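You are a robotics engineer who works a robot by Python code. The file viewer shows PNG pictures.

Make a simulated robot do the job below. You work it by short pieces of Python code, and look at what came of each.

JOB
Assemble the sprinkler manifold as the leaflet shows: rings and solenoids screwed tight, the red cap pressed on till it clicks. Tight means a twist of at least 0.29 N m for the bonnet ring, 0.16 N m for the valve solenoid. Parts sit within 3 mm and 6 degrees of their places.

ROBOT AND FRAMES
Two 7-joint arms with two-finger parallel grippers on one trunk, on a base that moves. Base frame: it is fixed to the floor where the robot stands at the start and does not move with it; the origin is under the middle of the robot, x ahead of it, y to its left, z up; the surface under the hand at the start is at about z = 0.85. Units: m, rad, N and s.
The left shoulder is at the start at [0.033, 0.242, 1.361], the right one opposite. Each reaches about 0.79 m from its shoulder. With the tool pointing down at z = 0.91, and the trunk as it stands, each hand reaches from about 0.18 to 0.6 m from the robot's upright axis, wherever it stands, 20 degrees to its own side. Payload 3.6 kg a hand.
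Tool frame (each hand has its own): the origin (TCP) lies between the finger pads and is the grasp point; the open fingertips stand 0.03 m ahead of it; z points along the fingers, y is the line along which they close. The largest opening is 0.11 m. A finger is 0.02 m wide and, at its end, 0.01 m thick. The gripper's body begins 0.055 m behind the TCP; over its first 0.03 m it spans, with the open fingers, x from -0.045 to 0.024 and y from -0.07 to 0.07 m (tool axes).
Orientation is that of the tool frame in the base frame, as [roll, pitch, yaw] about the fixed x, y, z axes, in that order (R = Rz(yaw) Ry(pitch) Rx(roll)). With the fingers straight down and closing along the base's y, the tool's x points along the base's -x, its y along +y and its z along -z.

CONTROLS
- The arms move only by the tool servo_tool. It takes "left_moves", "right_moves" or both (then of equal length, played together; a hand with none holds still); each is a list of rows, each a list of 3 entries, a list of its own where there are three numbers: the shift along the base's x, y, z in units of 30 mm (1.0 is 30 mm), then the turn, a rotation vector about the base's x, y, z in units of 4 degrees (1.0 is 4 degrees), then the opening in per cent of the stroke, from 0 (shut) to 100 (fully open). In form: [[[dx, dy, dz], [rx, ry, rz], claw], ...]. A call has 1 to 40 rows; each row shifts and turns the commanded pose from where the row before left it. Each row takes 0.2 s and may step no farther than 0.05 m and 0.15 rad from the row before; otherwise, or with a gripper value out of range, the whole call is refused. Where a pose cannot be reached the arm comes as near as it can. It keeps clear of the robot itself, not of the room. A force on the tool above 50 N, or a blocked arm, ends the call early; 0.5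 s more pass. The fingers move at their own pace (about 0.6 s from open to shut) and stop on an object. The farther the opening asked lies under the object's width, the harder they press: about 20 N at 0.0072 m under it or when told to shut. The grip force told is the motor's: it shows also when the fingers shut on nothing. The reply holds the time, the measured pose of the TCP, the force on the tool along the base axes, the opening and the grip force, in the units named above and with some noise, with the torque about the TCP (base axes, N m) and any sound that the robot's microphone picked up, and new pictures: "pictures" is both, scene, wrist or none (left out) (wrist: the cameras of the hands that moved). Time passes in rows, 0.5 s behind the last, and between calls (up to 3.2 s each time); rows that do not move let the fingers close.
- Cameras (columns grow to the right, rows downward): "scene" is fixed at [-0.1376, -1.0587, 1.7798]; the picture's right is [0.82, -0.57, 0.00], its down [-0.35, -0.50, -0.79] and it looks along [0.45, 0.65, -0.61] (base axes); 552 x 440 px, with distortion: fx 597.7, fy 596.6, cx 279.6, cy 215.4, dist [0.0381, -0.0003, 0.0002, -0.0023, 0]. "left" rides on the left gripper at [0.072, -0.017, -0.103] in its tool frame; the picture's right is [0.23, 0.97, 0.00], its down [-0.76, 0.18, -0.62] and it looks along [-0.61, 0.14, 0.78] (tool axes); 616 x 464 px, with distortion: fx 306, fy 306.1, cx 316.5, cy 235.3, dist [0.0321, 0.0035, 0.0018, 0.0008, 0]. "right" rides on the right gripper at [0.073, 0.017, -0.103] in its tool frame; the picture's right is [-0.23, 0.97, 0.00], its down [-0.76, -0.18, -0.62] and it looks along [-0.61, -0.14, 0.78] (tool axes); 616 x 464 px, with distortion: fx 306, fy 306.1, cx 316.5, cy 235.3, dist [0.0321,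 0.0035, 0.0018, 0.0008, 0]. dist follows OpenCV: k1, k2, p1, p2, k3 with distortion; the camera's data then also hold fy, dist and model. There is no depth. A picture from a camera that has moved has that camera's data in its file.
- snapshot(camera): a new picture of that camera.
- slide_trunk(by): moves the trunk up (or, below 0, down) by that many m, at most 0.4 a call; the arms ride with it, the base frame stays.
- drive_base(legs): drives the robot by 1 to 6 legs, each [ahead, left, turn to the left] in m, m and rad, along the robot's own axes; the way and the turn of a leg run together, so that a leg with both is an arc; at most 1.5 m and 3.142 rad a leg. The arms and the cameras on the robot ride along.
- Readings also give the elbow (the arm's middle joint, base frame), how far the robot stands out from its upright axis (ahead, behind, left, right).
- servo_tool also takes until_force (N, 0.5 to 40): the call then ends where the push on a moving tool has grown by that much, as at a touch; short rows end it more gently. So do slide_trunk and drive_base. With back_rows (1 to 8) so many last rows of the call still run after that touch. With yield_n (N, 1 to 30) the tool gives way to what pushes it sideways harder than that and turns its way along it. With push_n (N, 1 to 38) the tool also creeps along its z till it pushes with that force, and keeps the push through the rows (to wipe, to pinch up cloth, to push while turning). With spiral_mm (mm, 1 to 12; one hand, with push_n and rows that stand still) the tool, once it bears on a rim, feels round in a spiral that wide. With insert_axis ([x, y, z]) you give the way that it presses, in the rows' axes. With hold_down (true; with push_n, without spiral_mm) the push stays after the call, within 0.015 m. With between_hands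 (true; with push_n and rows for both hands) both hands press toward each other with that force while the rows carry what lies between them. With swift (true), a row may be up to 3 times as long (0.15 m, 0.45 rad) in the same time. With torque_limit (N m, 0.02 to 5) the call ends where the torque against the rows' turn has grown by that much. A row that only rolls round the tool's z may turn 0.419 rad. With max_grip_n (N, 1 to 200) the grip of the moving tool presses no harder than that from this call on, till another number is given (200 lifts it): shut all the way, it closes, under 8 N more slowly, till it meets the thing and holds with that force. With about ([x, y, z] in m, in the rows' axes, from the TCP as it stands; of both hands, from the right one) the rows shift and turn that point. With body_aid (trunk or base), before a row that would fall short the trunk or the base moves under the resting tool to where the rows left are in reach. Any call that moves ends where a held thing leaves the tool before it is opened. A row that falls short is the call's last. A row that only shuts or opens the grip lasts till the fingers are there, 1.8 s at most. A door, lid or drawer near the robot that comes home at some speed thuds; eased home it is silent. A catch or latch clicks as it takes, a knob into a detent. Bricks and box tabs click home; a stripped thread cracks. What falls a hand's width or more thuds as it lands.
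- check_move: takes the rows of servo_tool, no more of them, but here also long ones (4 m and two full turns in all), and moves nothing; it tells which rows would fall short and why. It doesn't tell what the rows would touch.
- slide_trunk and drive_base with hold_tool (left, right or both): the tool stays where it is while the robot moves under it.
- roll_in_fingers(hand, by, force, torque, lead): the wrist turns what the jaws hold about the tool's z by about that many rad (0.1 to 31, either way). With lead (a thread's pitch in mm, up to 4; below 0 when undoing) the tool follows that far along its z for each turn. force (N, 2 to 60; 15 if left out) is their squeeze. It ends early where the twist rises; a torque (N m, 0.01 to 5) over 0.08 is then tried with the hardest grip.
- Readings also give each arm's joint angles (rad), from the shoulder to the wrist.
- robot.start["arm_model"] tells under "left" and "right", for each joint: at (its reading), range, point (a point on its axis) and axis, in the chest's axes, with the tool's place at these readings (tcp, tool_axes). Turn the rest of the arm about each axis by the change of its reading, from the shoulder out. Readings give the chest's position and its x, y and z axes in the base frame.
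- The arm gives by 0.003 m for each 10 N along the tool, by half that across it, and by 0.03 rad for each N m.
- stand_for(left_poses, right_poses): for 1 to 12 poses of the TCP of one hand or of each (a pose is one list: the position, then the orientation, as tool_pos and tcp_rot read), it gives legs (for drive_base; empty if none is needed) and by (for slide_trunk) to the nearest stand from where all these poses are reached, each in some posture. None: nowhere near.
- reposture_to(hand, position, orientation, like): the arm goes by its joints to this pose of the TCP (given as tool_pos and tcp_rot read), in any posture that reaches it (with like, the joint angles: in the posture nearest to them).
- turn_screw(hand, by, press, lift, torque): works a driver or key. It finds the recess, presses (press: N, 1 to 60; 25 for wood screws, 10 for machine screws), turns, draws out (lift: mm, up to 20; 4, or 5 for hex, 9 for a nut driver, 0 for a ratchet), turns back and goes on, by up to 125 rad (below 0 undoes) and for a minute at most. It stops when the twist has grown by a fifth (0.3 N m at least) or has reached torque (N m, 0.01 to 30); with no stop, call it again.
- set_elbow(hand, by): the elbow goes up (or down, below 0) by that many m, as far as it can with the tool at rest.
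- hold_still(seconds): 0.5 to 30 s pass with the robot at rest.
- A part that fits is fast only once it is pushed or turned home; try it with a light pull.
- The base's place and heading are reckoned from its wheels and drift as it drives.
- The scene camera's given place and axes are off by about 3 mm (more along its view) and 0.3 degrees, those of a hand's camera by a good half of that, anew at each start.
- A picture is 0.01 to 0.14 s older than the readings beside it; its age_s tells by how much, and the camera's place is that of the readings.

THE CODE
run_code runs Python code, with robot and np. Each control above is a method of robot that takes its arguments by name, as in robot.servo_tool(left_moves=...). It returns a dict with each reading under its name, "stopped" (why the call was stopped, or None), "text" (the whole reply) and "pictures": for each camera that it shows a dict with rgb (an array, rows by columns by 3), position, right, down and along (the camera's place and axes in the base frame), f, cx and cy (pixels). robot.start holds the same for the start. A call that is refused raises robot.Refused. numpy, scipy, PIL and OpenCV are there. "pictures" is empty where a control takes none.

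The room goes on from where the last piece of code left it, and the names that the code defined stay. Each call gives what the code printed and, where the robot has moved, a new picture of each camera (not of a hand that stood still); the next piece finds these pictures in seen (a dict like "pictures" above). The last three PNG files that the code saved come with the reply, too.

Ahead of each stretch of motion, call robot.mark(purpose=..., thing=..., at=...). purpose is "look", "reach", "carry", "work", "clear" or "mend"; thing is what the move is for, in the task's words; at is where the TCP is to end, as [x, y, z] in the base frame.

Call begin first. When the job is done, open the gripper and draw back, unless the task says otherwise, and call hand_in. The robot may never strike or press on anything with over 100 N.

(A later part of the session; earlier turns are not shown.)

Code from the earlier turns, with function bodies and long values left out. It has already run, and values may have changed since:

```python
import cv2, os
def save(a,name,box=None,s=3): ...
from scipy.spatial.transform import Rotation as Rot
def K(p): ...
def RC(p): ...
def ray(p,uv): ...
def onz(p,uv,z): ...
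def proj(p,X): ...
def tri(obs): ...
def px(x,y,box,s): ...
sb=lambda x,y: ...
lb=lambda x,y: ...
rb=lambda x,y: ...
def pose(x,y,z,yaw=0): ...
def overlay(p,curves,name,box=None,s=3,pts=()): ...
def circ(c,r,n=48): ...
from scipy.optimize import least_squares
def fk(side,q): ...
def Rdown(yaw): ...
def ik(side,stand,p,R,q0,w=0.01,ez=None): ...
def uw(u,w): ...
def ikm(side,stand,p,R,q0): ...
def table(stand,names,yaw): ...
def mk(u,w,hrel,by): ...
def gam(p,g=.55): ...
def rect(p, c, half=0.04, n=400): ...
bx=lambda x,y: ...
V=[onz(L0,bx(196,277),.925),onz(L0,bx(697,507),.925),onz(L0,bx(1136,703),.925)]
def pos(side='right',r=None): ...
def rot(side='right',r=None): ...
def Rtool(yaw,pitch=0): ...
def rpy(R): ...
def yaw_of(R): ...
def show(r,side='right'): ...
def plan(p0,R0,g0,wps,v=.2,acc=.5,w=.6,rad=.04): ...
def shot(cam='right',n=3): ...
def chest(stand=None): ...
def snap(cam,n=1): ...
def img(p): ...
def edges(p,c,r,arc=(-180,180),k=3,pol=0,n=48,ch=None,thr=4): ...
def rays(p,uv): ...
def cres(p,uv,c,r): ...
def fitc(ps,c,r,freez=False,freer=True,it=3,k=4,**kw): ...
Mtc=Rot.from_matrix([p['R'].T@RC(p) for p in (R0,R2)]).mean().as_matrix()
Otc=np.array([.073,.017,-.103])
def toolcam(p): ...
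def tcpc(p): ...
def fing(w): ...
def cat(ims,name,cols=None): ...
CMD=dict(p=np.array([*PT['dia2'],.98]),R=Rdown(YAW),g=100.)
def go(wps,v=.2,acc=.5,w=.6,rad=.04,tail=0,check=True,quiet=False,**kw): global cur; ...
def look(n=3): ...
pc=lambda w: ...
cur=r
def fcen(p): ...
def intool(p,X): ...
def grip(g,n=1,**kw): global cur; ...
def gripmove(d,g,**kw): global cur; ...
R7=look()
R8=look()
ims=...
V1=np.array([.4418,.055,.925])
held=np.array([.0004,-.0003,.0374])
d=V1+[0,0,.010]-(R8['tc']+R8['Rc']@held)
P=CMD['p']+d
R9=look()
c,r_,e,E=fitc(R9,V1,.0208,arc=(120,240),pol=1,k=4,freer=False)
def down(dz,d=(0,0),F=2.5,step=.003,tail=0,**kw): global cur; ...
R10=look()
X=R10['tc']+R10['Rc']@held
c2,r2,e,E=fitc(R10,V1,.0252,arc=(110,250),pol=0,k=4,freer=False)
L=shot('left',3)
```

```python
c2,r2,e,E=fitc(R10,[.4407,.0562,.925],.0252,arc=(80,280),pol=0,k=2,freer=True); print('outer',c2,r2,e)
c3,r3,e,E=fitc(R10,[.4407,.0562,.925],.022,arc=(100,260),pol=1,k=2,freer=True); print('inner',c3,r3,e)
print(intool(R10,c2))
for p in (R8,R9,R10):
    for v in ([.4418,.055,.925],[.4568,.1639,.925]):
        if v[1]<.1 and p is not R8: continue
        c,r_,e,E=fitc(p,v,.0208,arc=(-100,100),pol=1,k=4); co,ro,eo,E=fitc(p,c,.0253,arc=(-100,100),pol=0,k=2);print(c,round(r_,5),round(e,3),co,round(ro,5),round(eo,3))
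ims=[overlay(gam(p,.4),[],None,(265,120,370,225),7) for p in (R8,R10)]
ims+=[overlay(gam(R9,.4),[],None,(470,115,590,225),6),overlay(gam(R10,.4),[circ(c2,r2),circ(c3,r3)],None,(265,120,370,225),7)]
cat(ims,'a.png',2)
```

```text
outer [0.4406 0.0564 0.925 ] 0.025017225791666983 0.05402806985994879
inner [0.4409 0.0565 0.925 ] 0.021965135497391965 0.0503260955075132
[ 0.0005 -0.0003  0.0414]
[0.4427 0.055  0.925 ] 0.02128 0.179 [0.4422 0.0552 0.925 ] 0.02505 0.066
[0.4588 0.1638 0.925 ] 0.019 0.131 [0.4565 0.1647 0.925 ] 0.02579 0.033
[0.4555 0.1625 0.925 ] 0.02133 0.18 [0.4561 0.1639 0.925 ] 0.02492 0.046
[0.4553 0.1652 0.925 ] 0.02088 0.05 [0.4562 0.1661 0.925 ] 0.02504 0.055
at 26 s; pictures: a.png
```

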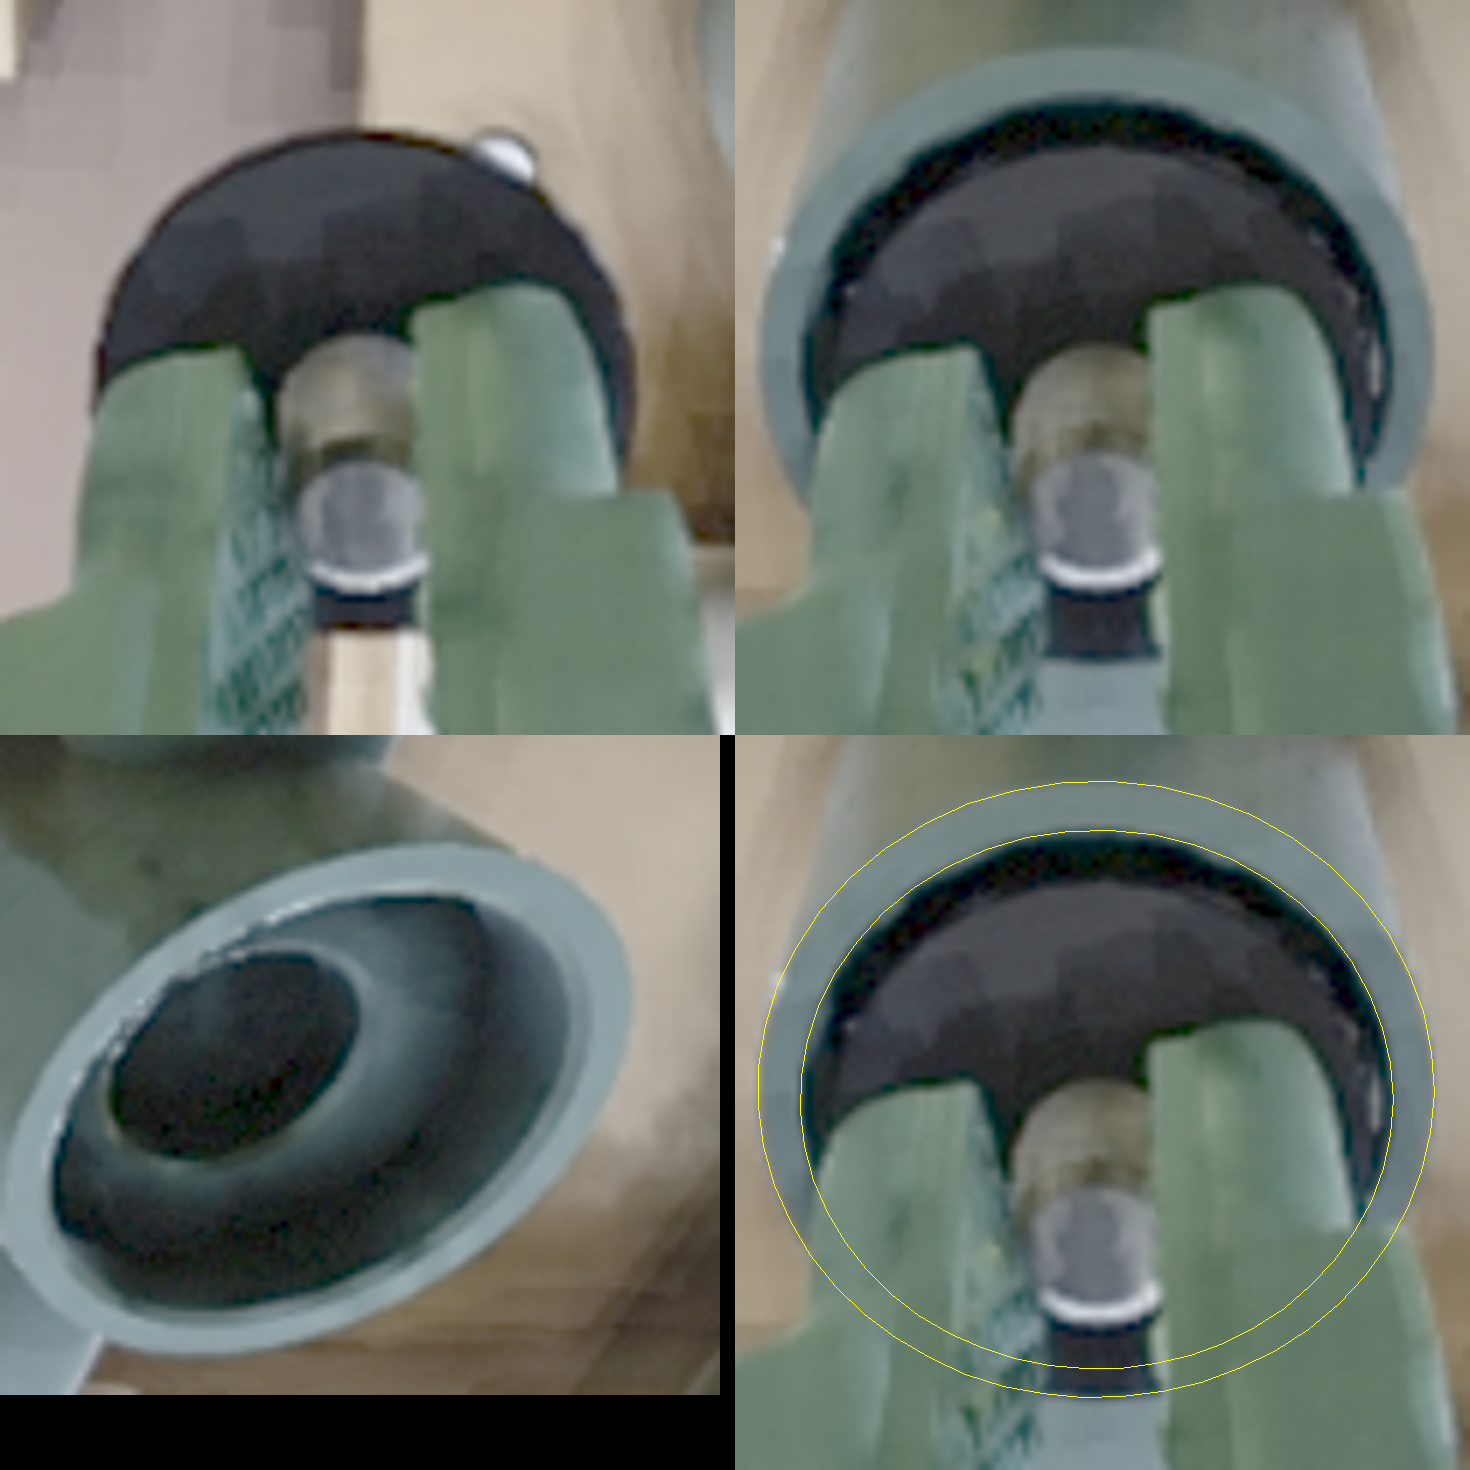

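```python
down(.017,(-.002,-.0003),F=2.5,step=.002)
R11=look()
c2,r2,e,E=fitc(R11,[.4407,.0562,.925],.025,arc=(80,280),pol=0,k=2.5,freer=True); print('outer',c2,r2,e,intool(R11,c2))
overlay(gam(R11,.45),[circ(c2,.022),circ(c2,.025)],'a.png',(250,110,390,240),8)
L=shot('left',3); save(gam(L,.6)['rgb'][::-1,::-1],'b.png',(290,230,420,340),7)
```

```text
t27.4 stop=stopped in row 6 (right hand): the force on the tool changed by as much as was asked; the commanded pose now lies on the row's line, as far along as the tool got pos=[0.4386 0.0545 0.9596] yaw=0.143 z=[ 0.002  0.002 -1.   ] F=[1.3, 1.1, 0.1] M=[0.05, -0.05, -0.01] w=0.0105 gf=16.9
   q [1.047, 0.464, -1.257, 2.002, 1.878, -2.246, 2.058] el [0.3604, -0.2197, 1.0968] chest [0.099, 0.136, 1.2603]
    right joints allow a turn about the tool's z of : [1.047, -5.236]
    stopped in row 6 (right hand) : the force on the tool changed by as much as was asked; the commanded pose now lies on the row's line, as far along as the tool got
   went [-1.3 -0.4 -6.7]
   cam-tcp [0.4378 0.0548 0.9595] -cmd [ 0.2786  0.0714 -2.0636] read-cmd [ 1.1234 -0.2067 -1.9413] zc [ 0.0027  0.0034 -1.    ]
outer [0.4405 0.0552 0.925 ] 0.025239229827820404 0.04747272318653996 [-0.0026 -0.0001  0.0345]
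at 27 s; pictures: scene, right, a.png, b.png
```

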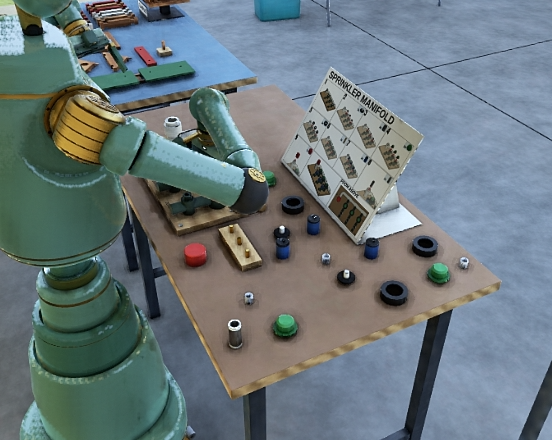

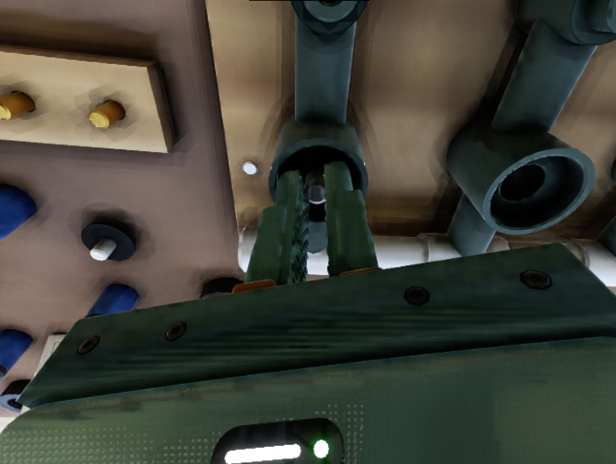

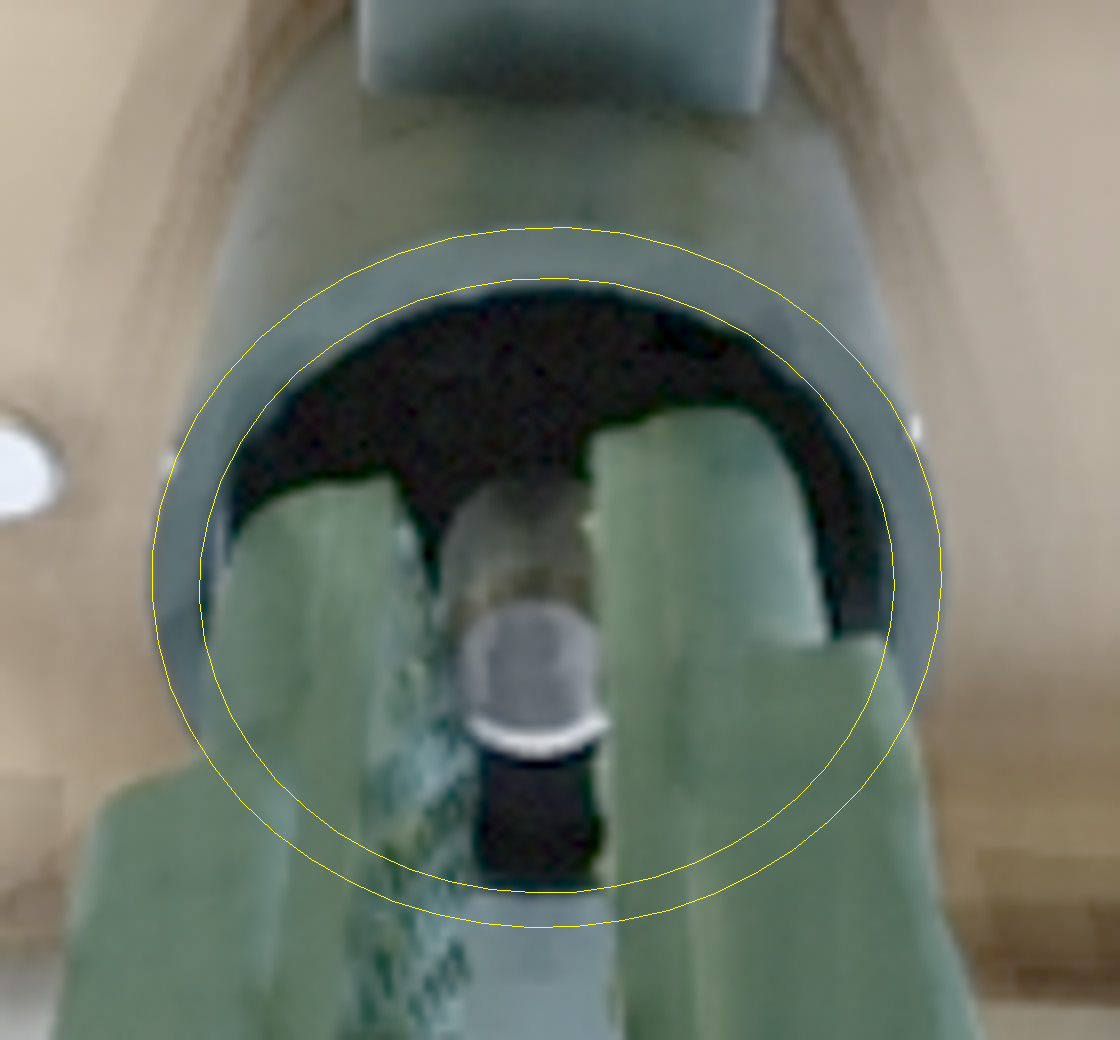

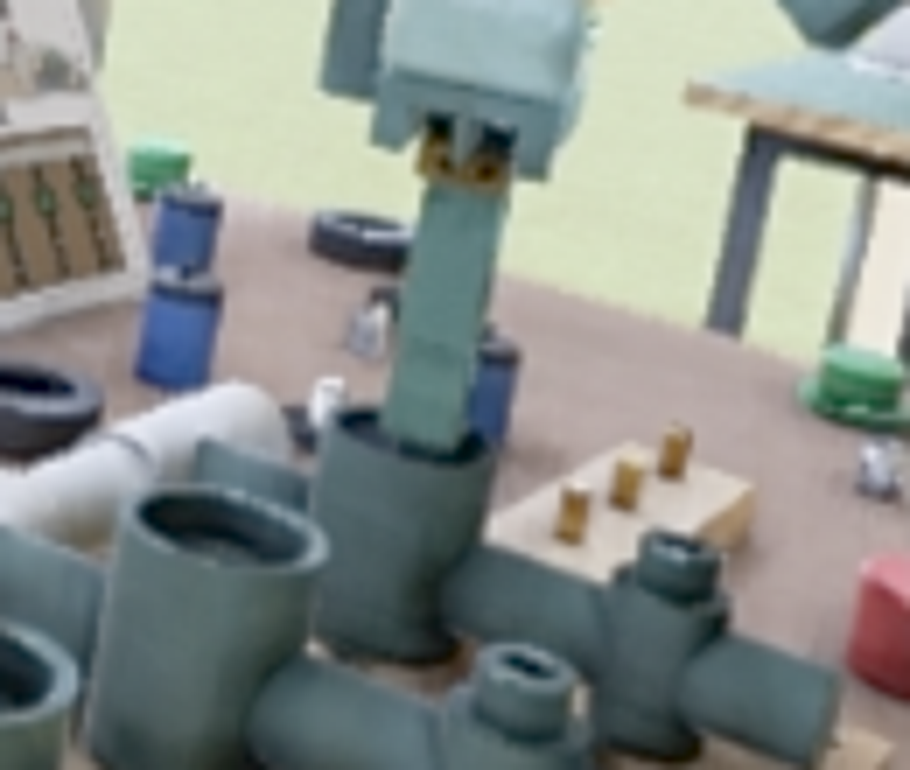

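```python
down(.008,(.0006,.0004),F=4,step=.0015,tail=0)
R12=look()
c2,r2,e,E=fitc(R12,[.4407,.0555,.925],.025,arc=(80,280),pol=0,k=2.5,freer=True); print('outer',c2,r2,e,intool(R12,c2))
overlay(gam(R12,.45),[circ(c2,.022),circ(c2,.025)],'a.png',(250,110,390,240),8)
L=shot('left',3); save(gam(L,.6)['rgb'][::-1,::-1],'b.png',(290,230,420,340),7)
```

```text
t28.9 stop=stopped in row 5 (right hand): the force on the tool changed by as much as was asked; the commanded pose now lies on the row's line, as far along as the tool got pos=[0.4391 0.0558 0.9562] yaw=0.145 z=[ 0.002  0.002 -1.   ] F=[1.0, 1.8, 1.9] M=[0.02, -0.05, 0.04] w=0.0105 gf=17.6
   q [1.042, 0.463, -1.257, 1.993, 1.869, -2.241, 2.046] el [0.359, -0.2195, 1.0987] chest [0.0988, 0.1361, 1.2603]
    right joints allow a turn about the tool's z of : [1.047, -5.236]
    stopped in row 5 (right hand) : the force on the tool changed by as much as was asked; the commanded pose now lies on the row's line, as far along as the tool got
   went [ 0.5  1.3 -3.4]
   cam-tcp [0.4403 0.0553 0.9558] -cmd [ 2.2593  0.2116 -2.3529] read-cmd [ 1.0234  0.6933 -1.9413] zc [ 0.0015  0.0037 -1.    ]
outer [0.441  0.0558 0.925 ] 0.024954605193241525 0.05047150658045278 [-0.0006  0.0003  0.0308]
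at 29 s; pictures: scene, a.png, b.png
```

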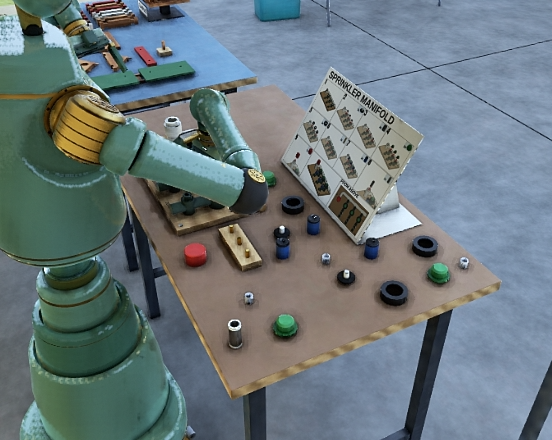

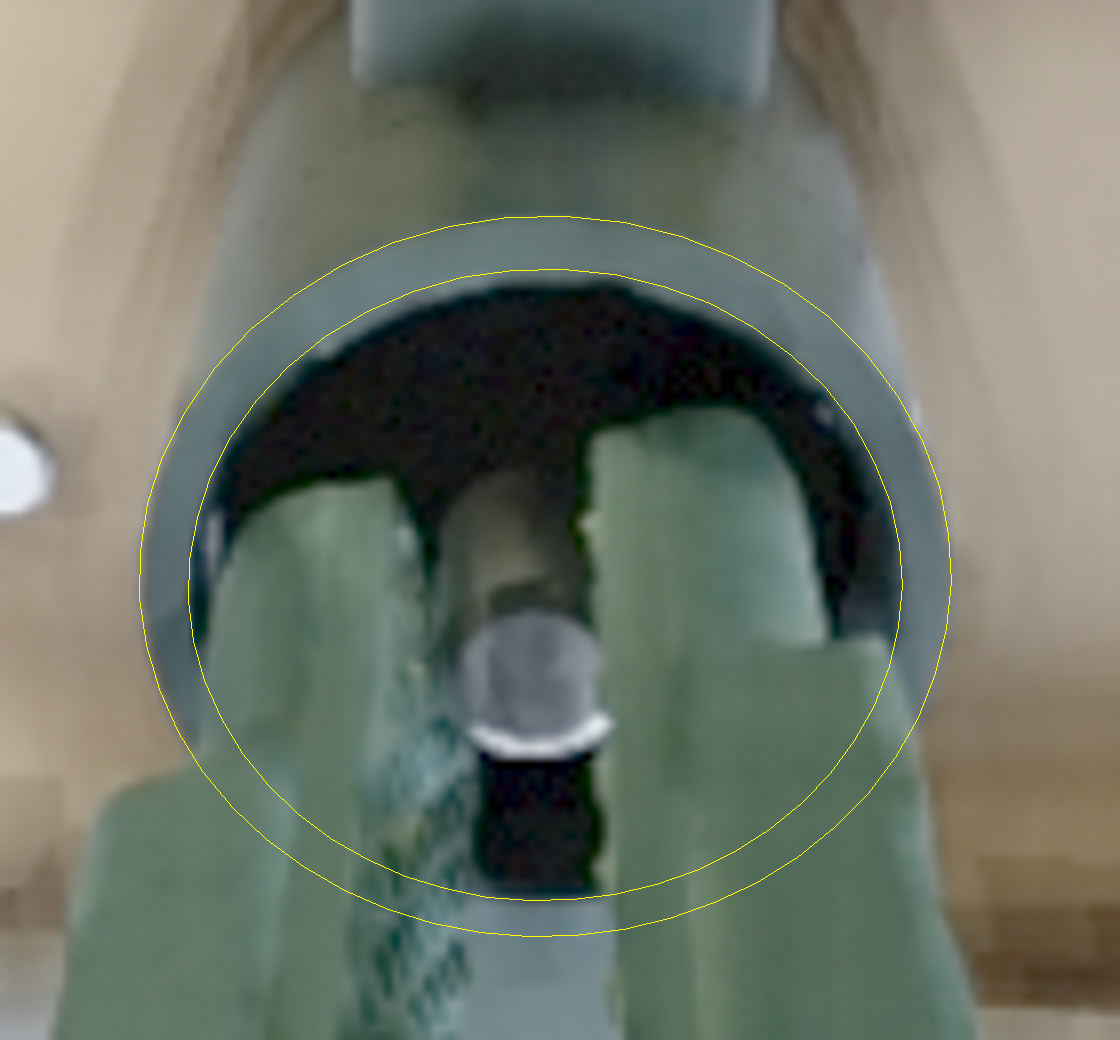

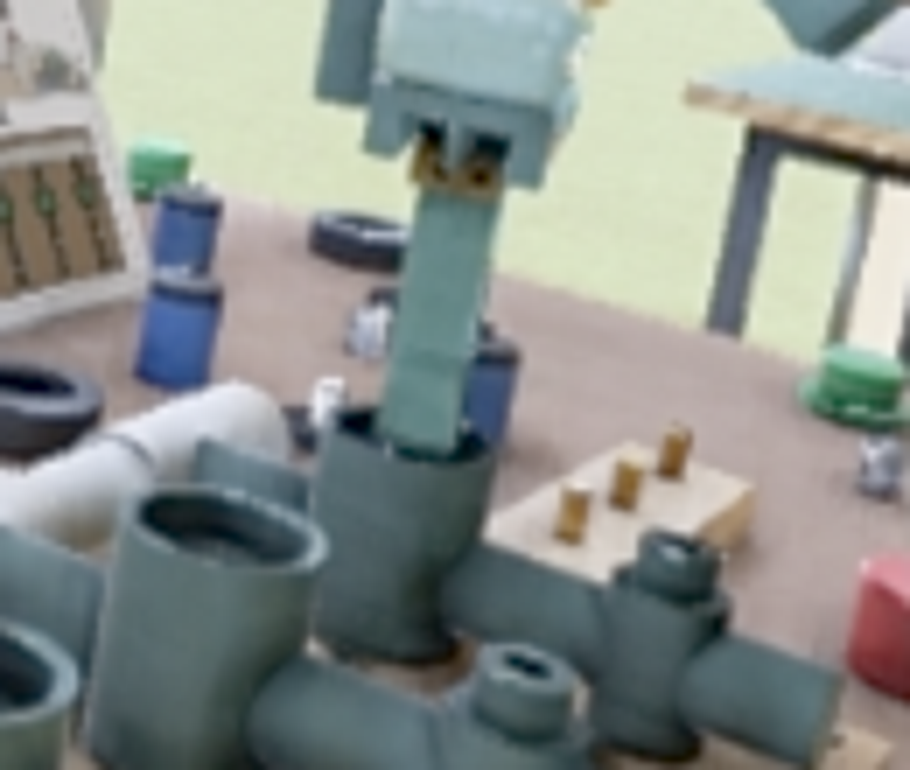

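```python
SEAT={'v1':CMD['p'].copy()}
def release(w,n=2,**kw):
    return [[[0,0,0],[0,0,0],pc(w)]]*n
def go(wps,v=.2,acc=.5,w=.6,rad=.04,tail=0,check=True,quiet=False,pre=(),post=(),**kw):
    global cur
    g0=pre[-1][2] if len(pre) else CMD['g']
    rows=plan(CMD['p'],CMD['R'],g0,wps,v,acc,w,rad); rows=list(pre)+rows+[[[0,0,0],[0,0,0],rows[-1][2]]]*tail+list(post)
    if check:
        t=robot.check_move(right_moves=rows)['text']
        if 'every row is in reach' not in t: raise RuntimeError(t)
    r=robot.servo_tool(right_moves=rows,**kw); cur=r
    for p,R,g in wps:
        CMD['p']=np.array(p,float)
        if R is not None: CMD['R']=R
    CMD['g']=rows[-1][2]
    if r['stopped']: CMD['p']=pos().copy()
    if not quiet: show(r)
    return r
robot.mark(purpose='clear',thing='diaphragm in the first valve',at=list(CMD['p']+[0,0,.03]))
grip(pc(.0165),1)
robot.mark(purpose='reach',thing='second diaphragm',at=[0.514,-0.128,0.90])
P=CMD['p']
go([(P+[0,0,.04],None,pc(.0165)),([.5135,-.128,.975],None,pc(.024)),([.5135,-.128,.93],None,pc(.024))],v=.2,rad=.03,tail=1)
Ra=look()
def meas_dia(p,xy,zt=.8745,k=8):
    c,r_,e,E=fitc(p,[*xy,zt],.0058,arc=(-80,80),pol=-1,k=k,freer=False,thr=15)
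    c3,r3,e3,E=fitc(p,[c[0],c[1],zt-.015],.006,arc=(110,250),pol=-1,k=3,freer=False)
    c2,r2,e2,E=fitc(p,[c[0],c[1],zt-.0165],.020,arc=(-180,180),pol=1,k=3)
    print('pin',c,round(e,2),'base',c3,round(e3,2),'disc',c2,round(r2,5),round(e2,2),'tool',intool(p,c3))
    overlay(gam(p,.6),[circ(c,.0058),circ(c3,.006),circ(c2,r2)],'a.png',(240,90,400,230),6)
    return (c+c3)/2
cd=meas_dia(Ra,(.515,-.128))
L=shot('left',3); save(gam(L,.6)['rgb'][::-1,::-1],'b.png',(290,230,420,340),7)
```

```text
t29.6 stop=None pos=[0.4385 0.0544 0.9558] yaw=0.145 z=[ 0.002  0.002 -1.   ] F=[-1.1, -0.3, 1.1] M=[-0.03, -0.01, 0.0] w=0.0166 gf=0.0
   q [1.044, 0.464, -1.258, 1.997, 1.871, -2.241, 2.051] el [0.3629, -0.2208, 1.0956] chest [0.0988, 0.1359, 1.2603]
    right joints allow a turn about the tool's z of : [1.047, -5.236]
    right_mean force : [0.46, 0.69, 1.68]
t31.9 stop=None pos=[ 0.5131 -0.1282  0.9259] yaw=0.138 z=[-0.002 -0.003 -1.   ] F=[0.5, -0.7, -0.5] M=[-0.02, -0.02, 0.04] w=0.0233 gf=0.1
   q [0.845, 0.799, -0.927, 1.796, 1.747, -2.072, 1.347] el [0.2909, -0.3129, 1.1023] chest [0.0993, 0.136, 1.2594]
    right joints allow a turn about the tool's z of : [1.571, -4.363]
   cam-tcp [ 0.5142 -0.1268  0.9276] -cmd [ 0.7175  1.1979 -2.3981] read-cmd [-0.4 -0.2 -4.1] zc [-0.0015 -0.0023 -1.    ]
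pin [ 0.5176 -0.1257  0.8745] 0.12 base [ 0.5172 -0.1257  0.8595] 0.06 disc [ 0.5179 -0.1259  0.858 ] 0.02089 0.21 tool [-0.0032  0.0008  0.0681]
at 32 s; pictures: scene, right, a.png, b.png
```

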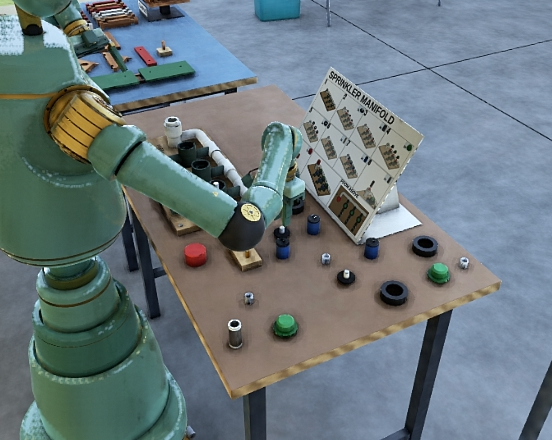

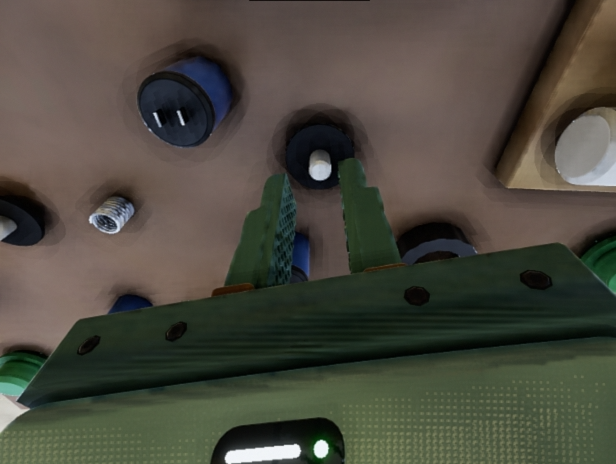

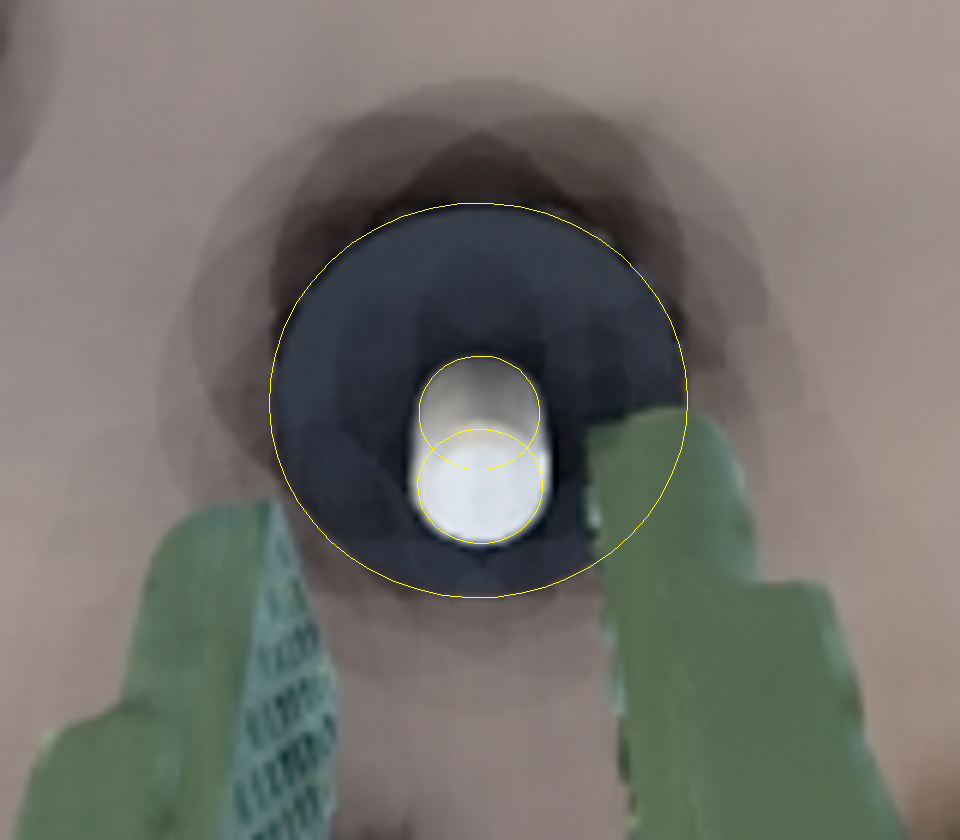

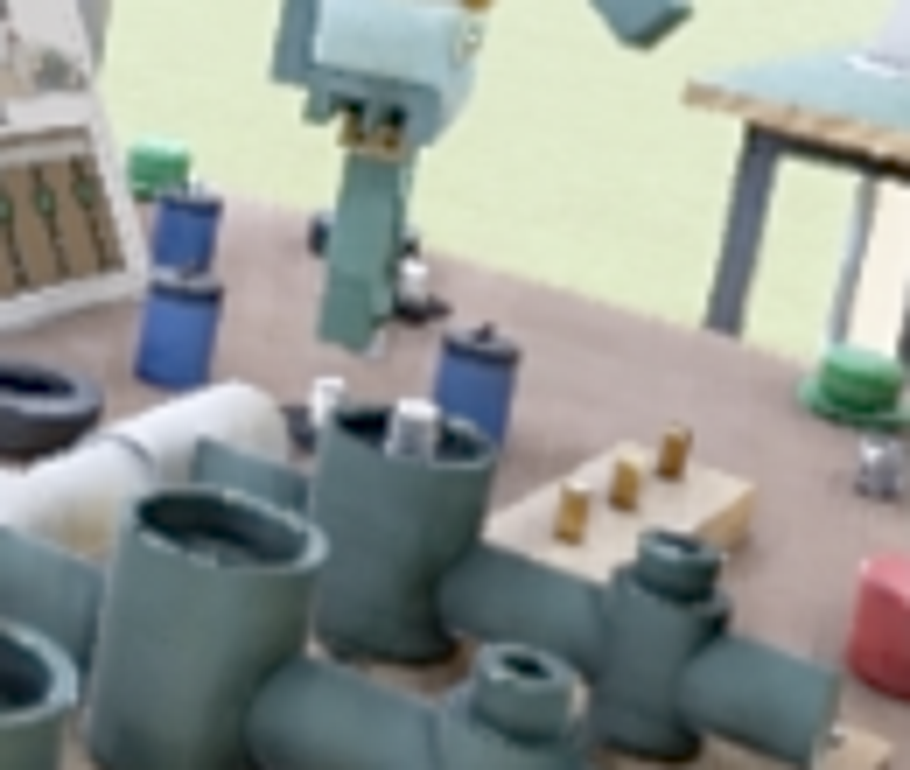

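```python
def zmean(p): return (p['tc'][2]+p['tcp'][2])/2
def pick(p,X,zt,g=0,want=(.0003,0.),F=18,v=.08):
    """X: the part's axis as measured in picture p; zt: TCP height for the grasp"""
    X=np.array(X,float); dzc=p['tc'][2]-zmean(p)
    o=intool(p,X); k=1-dzc/(o[2]-Otc[2]); o[:2]=Otc[:2]+(o[:2]-Otc[:2])*k; o[2]-=dzc
    axis=p['Rc']@o; dep=zt-X[2]; d=axis-p['Rc']@np.array([want[0],want[1],dep]); d[2]=zt-zmean(p)
    print('   shift',d*1000); P=CMD['p']+d
    return go([(P+[0,0,min(.014,-d[2]*.5)],None,None),(P,None,None)],v=v,acc=.25,rad=.012,tail=1,post=[[[0,0,0],[0,0,0],g]]*2,max_grip_n=F)
pick(Ra,cd,.8988)
Rb=look()
def inhand_dia(p):
    tcv=toolcam(p); f=dict(tcv); F=np.diag([1,-1,-1.]) # upright copy of the tool frame
    f['position']=F@Otc; f['right'],f['down'],f['along']=(F@Mtc).T
    out=[]
    for zt in (-.0249,):
        c,r_,e,E=fitc(f,[0,0,zt],.0058,arc=(-50,50),pol=-1,k=4,freer=False,thr=10)
        c3,r3,e3,E=fitc(f,[0,0,zt-.015],.006,arc=(130,230),pol=-1,k=4,freer=False)
        print('   in hand (tool frame) top',F@c,round(e,2),'base',F@c3,round(e3,2))
    return F@c,F@c3
inhand_dia(R7);inhand_dia(R8);inhand_dia(R10);inhand_dia(R12);inhand_dia(Rb)
cat([overlay(gam(p,.5),[],None,(265,120,370,225),7) for p in (R7,Rb)],'a.png')
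```

```text
shift [  3.1241   1.253  -27.9509]
t33.9 stop=None pos=[ 0.5167 -0.1261  0.8985] yaw=0.140 z=[ 0.002  0.001 -1.   ] F=[0.0, -0.4, 1.8] M=[0.01, 0.03, 0.0] w=0.0111 gf=18.2
   q [0.778, 0.757, -0.895, 1.735, 1.651, -2.018, 1.271] el [0.287, -0.305, 1.086] chest [0.0992, 0.1361, 1.2594]
    right joints allow a turn about the tool's z of : [1.745, -4.189]
    right_mean force : [-0.32, 0.23, 0.72]
   cam-tcp [ 0.5176 -0.1265  0.8989] -cmd [ 0.9856  0.2626 -3.189 ] read-cmd [ 0.0759  0.647  -3.5491] zc [ 0.0024  0.0034 -1.    ]
   in hand (tool frame) top [-0.0012 -0.0006  0.0249] 0.05 base [-0.0009 -0.0006  0.0399] 0.05
   in hand (tool frame) top [-0.0011 -0.0004  0.0249] 0.05 base [-0.0008 -0.0005  0.0399] 0.06
   in hand (tool frame) top [-0.0009 -0.0004  0.0249] 0.06 base [-0.0017 -0.0006  0.0399] 0.05
   in hand (tool frame) top [-0.0013 -0.0006  0.0249] 0.03 base [-0.0009 -0.0005  0.0399] 0.03
   in hand (tool frame) top [ 0.0003 -0.0006  0.0249] 0.06 base [ 0.0007 -0.0008  0.0399] 0.05
at 34 s; pictures: scene, right, a.png
```

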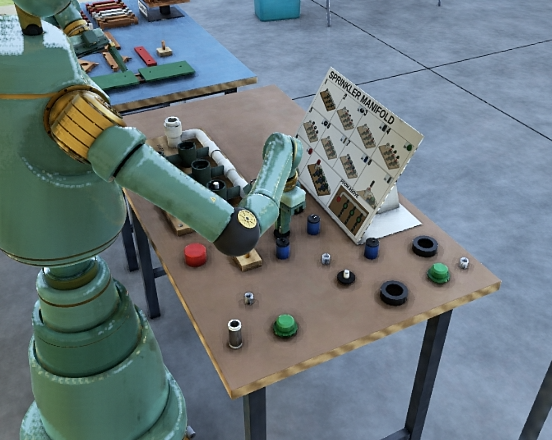

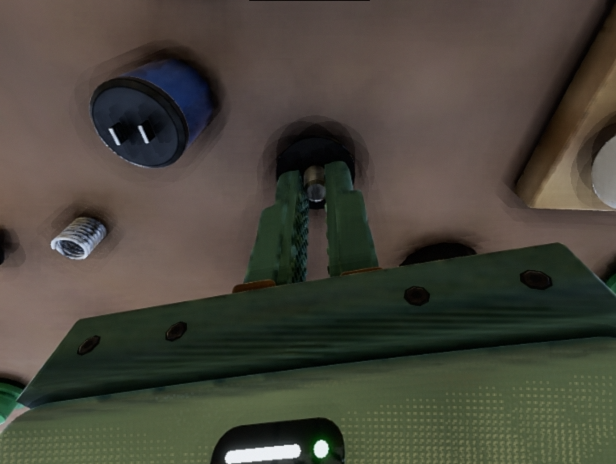

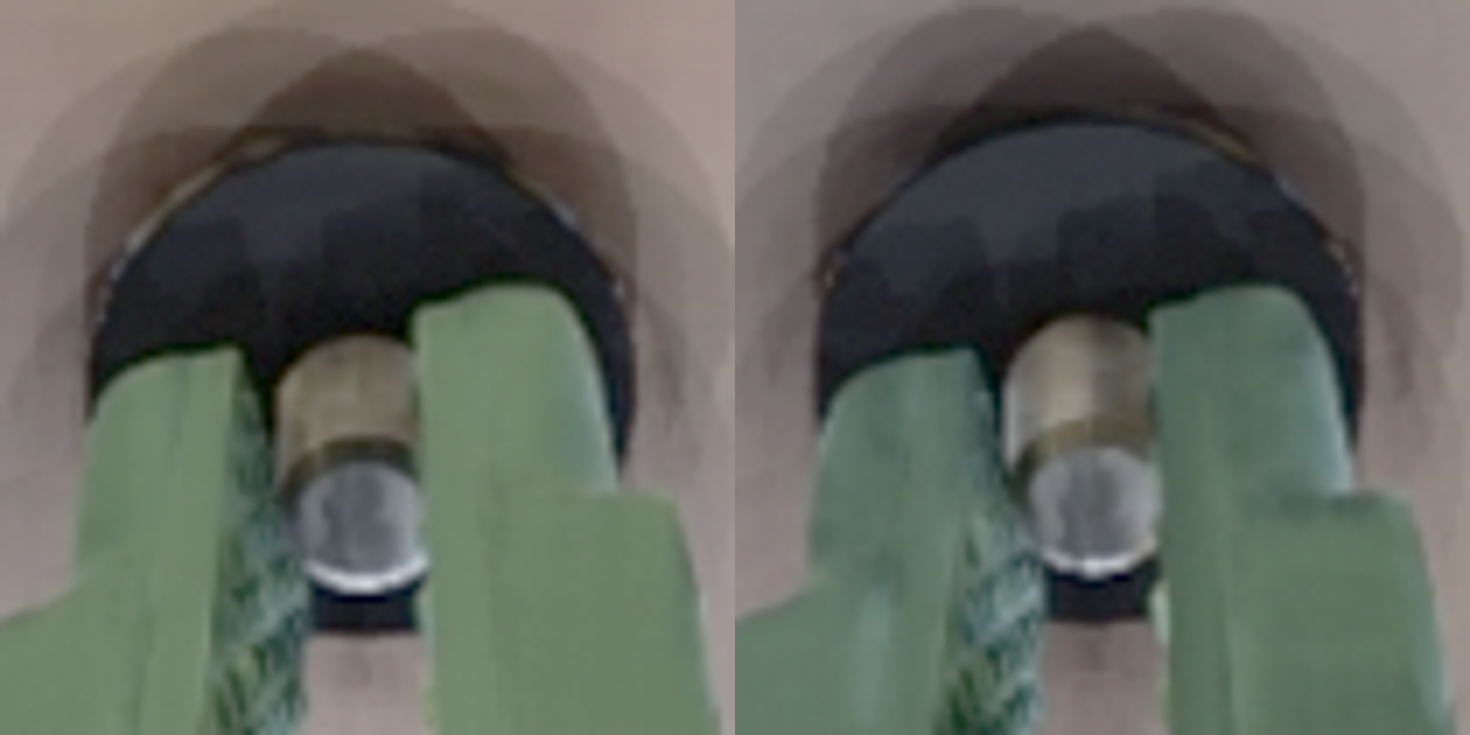

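```python
VP={'v1':np.array([.4413,.0555,.925]),'v2':np.array([.4562,.1646,.925]),'v3':np.array([.4711,.2737,.925])}
def off(p): return (p['tc']+p['tcp'])/2-p['cmd']     # where the hand really is, less the command
robot.mark(purpose='carry',thing='second diaphragm into the middle valve',at=[0.456,0.165,0.956])
P=CMD['p']; o=np.array([.0012,.0003,off(Rb)[2]]); T=np.array([.4562+.0006,.1646,.974])-o
go([(P+[0,0,.06],None,0),([.475,.0,1.01],None,0),(T+[0,0,.034],None,0),(T,None,0)],v=.2,rad=.03,tail=1)
Rc=look()
def meas_rim(p,v,k=5,name='a.png'):
    c=np.array(v,float)
    ci,ri,ei,E=fitc(p,c,.0217,arc=(110,250),pol=1,k=k+2,freer=False)
    c2,r2,e,E=fitc(p,ci,.025,arc=(85,275),pol=0,k=2,freer=True,it=2)
    c3,r3,e3,E=fitc(p,c2,.025,arc=(85,275),pol=0,k=2,freer=False,it=2)
    print('   rim inner',ci,round(ei,2),'outer',c2,round(r2,5),round(e,2),'fixed r',c3,'tool',intool(p,c3))
    overlay(gam(p,.5),[circ(c3,.025),circ(c3,.022)],name,(250,100,390,230),7)
    return c3
cv=meas_rim(Rc,VP['v2']); inhand_dia(Rc);
```

```text
t36.7 stop=None pos=[0.4531 0.1643 0.9748] yaw=0.140 z=[ 0.002  0.001 -1.   ] F=[0.0, -0.9, -1.3] M=[0.01, -0.02, -0.01] w=0.0111 gf=18.3
   q [1.155, 0.119, -1.318, 1.696, 1.888, -2.248, 2.124] el [0.3961, -0.1136, 1.115] chest [0.0992, 0.1362, 1.2591]
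    right joints allow a turn about the tool's z of : [1.047, -5.411]
   cam-tcp [0.4554 0.1648 0.9741] -cmd [-0.2477  0.5102 -3.2714] read-cmd [-2.5    0.    -2.569] zc [ 0.0028  0.0016 -1.    ]
   rim inner [0.4527 0.1651 0.925 ] 0.39 outer [0.45   0.1654 0.925 ] 0.02381 0.3 fixed r [0.4498 0.167  0.925 ] tool [0.0054 0.0029 0.0491]
   in hand (tool frame) top [ 0.0002 -0.0006  0.0249] 0.05 base [ 0.0007 -0.0007  0.0399] 0.05
at 37 s; pictures: scene, right, a.png
```

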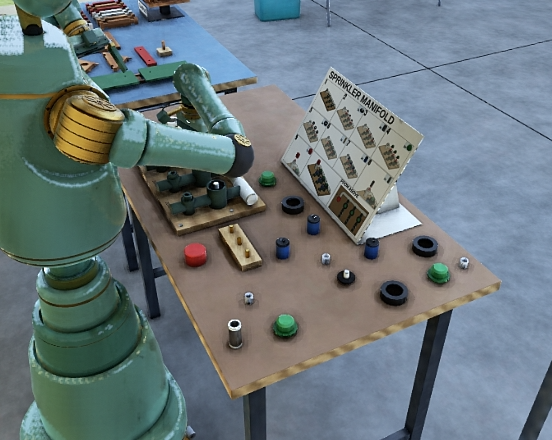

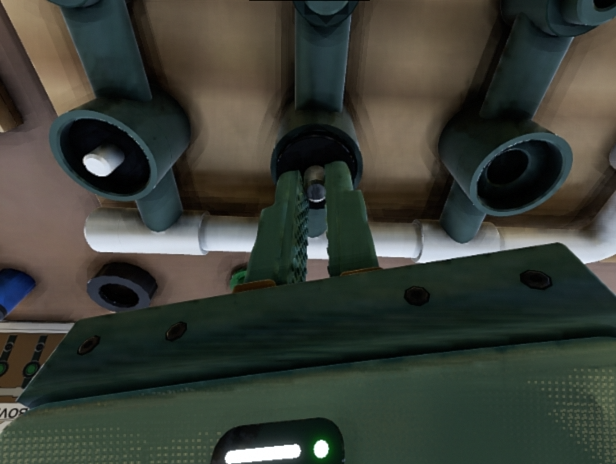

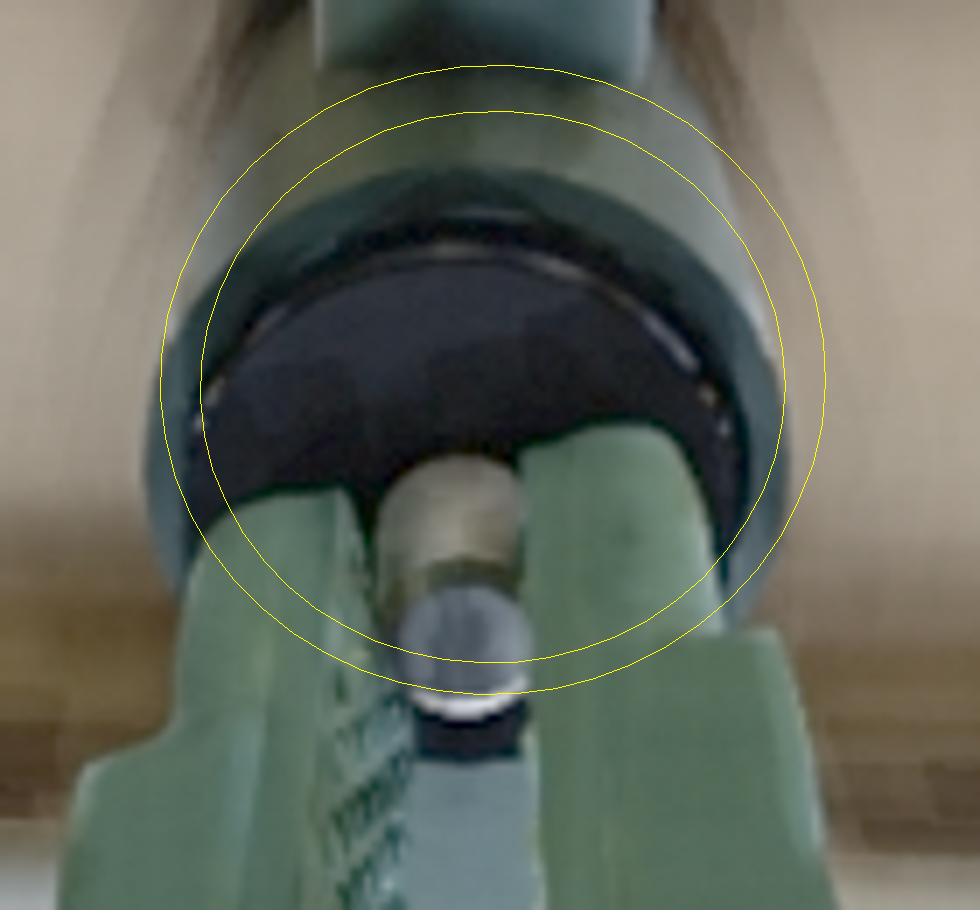

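```python
def handmask(p,heldcyl=()):
    tcv=toolcam(p); m=np.zeros(p['rgb'].shape[:2],np.uint8); w=p['w']
    def hull(P): cv2.fillConvexPoly(m,cv2.convexHull(proj(tcv,P).astype(np.float32))[:,0].round().astype(np.int32),1)
    for s in (1,-1):
        hull([[x,s*(w/2+y),z] for x in(-.0105,.011) for y in(0,.0125) for z in(.031,-.05)])
        hull([[x,s*(w/2+y),z] for x in(-.0125,.013) for y in(0,.018) for z in(.008,-.05)])
    for r,z0,z1 in heldcyl: hull(np.r_[circ([0,0,z0],r),circ([0,0,z1],r)])
    cv2.fillPoly(m,[np.array([[0,410],[78,314],[560,238],[616,232],[616,464],[0,464]],np.int32)],1)
    return cv2.dilate(m,np.ones((3,3),np.uint8))>0
def unmasked(uv,m):
    u=np.clip(uv.round().astype(int),0,[m.shape[1]-1,m.shape[0]-1]); return ~m[u[:,1],u[:,0]]
def match(p,model,m=None,rng_=.005,freez=True,freea=False,name=None,box=None,s=3,k=2,zprior=None):
    """model: list of (centre,r,arc,pol); finds the common shift (and turn about the first centre)"""
    I=cv2.GaussianBlur((255*(img(p)/255)**.7).astype(np.float32),(0,0),.8); gx=cv2.Sobel(I,cv2.CV_32F,1,0)/8; gy=cv2.Sobel(I,cv2.CV_32F,0,1)/8
    if m is None: m=np.zeros(I.shape[:2],bool)
    Ps=[];Ds=[];Pol=[]
    for c,r,arc,pol in model:
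        c=np.array(c,float); a0=np.arctan2(*(c-p['position'])[1::-1]); t=a0+np.radians(np.arange(arc[0],arc[1],6.))
        d=np.stack([np.cos(t),np.sin(t),0*t],1); Ps.append(c+r*d); Ds.append(d); Pol+=[pol]*len(t)
    Ps=np.concatenate(Ps);Ds=np.concatenate(Ds);Pol=np.array(Pol)
    u0=proj(p,Ps); tg=proj(p,Ps+1e-4*np.cross([0,0,1],Ds))-u0; nn=np.stack([tg[:,1],-tg[:,0]],1); nn/=np.linalg.norm(nn,axis=1)[:,None]
    nn*=np.sign(((proj(p,Ps+1e-4*Ds)-u0)*nn).sum(1))[:,None]
    Jx=(proj(p,Ps+[1e-3,0,0])-u0)/1e-3; Jy=(proj(p,Ps+[0,1e-3,0])-u0)/1e-3
    best=(-1,0,0); g=np.arange(-rng_,rng_+1e-9,.0003)
    for dx in g:
        for dy in g:
            u=(u0+Jx*dx+Jy*dy).astype(np.float32); ok=unmasked(u,m)&(u[:,0]>1)&(u[:,0]<I.shape[1]-2)&(u[:,1]>3)
            a=cv2.remap(gx,u[None,:,0],u[None,:,1],cv2.INTER_LINEAR)[0]*nn[:,:1]+cv2.remap(gy,u[None,:,0],u[None,:,1],cv2.INTER_LINEAR)[0]*nn[:,1:]
            v=np.where(Pol==0,np.linalg.norm(a,axis=1)/1.73,np.maximum(0,Pol*a.mean(1)))
            sc=np.sqrt(np.minimum(v,25))[ok].sum()
            if sc>best[0]: best=(sc,dx,dy)
    x=np.array([best[1],best[2],0,0]); c0=np.array(model[0][0],float)
    def cen(c,x): return c0+Rot.from_euler('z',x[3]*freea).apply(np.array(c)-c0)+[x[0],x[1],x[2]*freez]
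    for it in range(3):
        E=[]
        for c,r,arc,pol in model:
            e=edges(p,cen(c,x),r,arc=arc,k=k,pol=pol,n=int((arc[1]-arc[0])/5),thr=2.5); E.append(e[unmasked(e,m)] if len(e) else e)
        def f(x):
            o=[cres(p,e,cen(M[0],x),M[1])*1000 for e,M in zip(E,model) if len(e)]
            if zprior: o.append([x[2]/zprior*.2])
            return np.concatenate(o)
        so=least_squares(f,x,loss='cauchy',f_scale=.2,x_scale=1e-3); x=so.x
    C=[cen(M[0],x) for M in model]
    print('   match shift',x[:3]*1000*[1,1,freez],'ang',round(x[3]*freea,4),'res',[(len(e),round(float(np.median(cres(p,e,c,M[1])))*1000,2)) for e,M,c in zip(E,model,C) if len(e)],'mad',round(float(np.median(np.abs(so.fun))),3))
    if name: overlay(gam(p,.55),[circ(c,M[1]) for c,M in zip(C,model)],name,box,s)
    return C
def board(p,held=(),name=None,freez=True,freea=True,**kw):
    model=[(VP[n],.025,(-180,180),0) for n in('v2','v1','v3')]
    C=match(p,model,handmask(p,held),freez=freez,freea=freea,name=name,box=(30,80,616,260),s=2.7,**kw)
    return dict(v2=C[0],v1=C[1],v3=C[2])
HD=[(.0205,.039,.044)]
for p in (R8,R9,R10,R11,R12):
    b=board(p,HD); print(b['v1'],intool(p,b['v1']))
b=board(Rc,HD,'a.png'); print(b,intool(Rc,b['v2']))
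```

```text
match shift [ 0.5178 -0.6624  0.882 ] ang -0.0016 res [(41, 0.09), (72, 0.0)] mad 0.109
[0.4416 0.0549 0.9259] [-0.0152  0.0585  0.0734]
   match shift [ 0.0482 -0.5125 -0.3605] ang -0.0003 res [(72, 0.06), (39, -0.04)] mad 0.063
[0.4413 0.055  0.9246] [ 0.0003 -0.0009  0.0462]
   match shift [-0.5927  0.8745  0.6935] ang -0.003 res [(72, 0.07), (41, -0.05)] mad 0.087
[0.4404 0.0564 0.9257] [ 0.0007 -0.0003  0.0407]
   match shift [-1.4751 -0.3175  1.9076] ang -0.003 res [(71, 0.06), (17, -0.05)] mad 0.074
[0.4395 0.0552 0.9269] [-0.0017  0.0001  0.0326]
   match shift [-0.088   0.2052  0.3892] ang -0.0025 res [(72, 0.06), (19, -0.09)] mad 0.075
[0.4409 0.0557 0.9254] [-0.0006  0.0002  0.0304]
   match shift [-0.2058 -0.1644  0.4628] ang -0.0026 res [(40, -0.1), (72, 0.0), (72, 0.06)] mad 0.068
{'v2': array([0.456 , 0.1644, 0.9255]), 'v1': array([0.4408, 0.0554, 0.9255]), 'v3': array([0.4712, 0.2735, 0.9255])} [-0.0004 -0.0005  0.0486]
at 37 s; pictures: a.png
```

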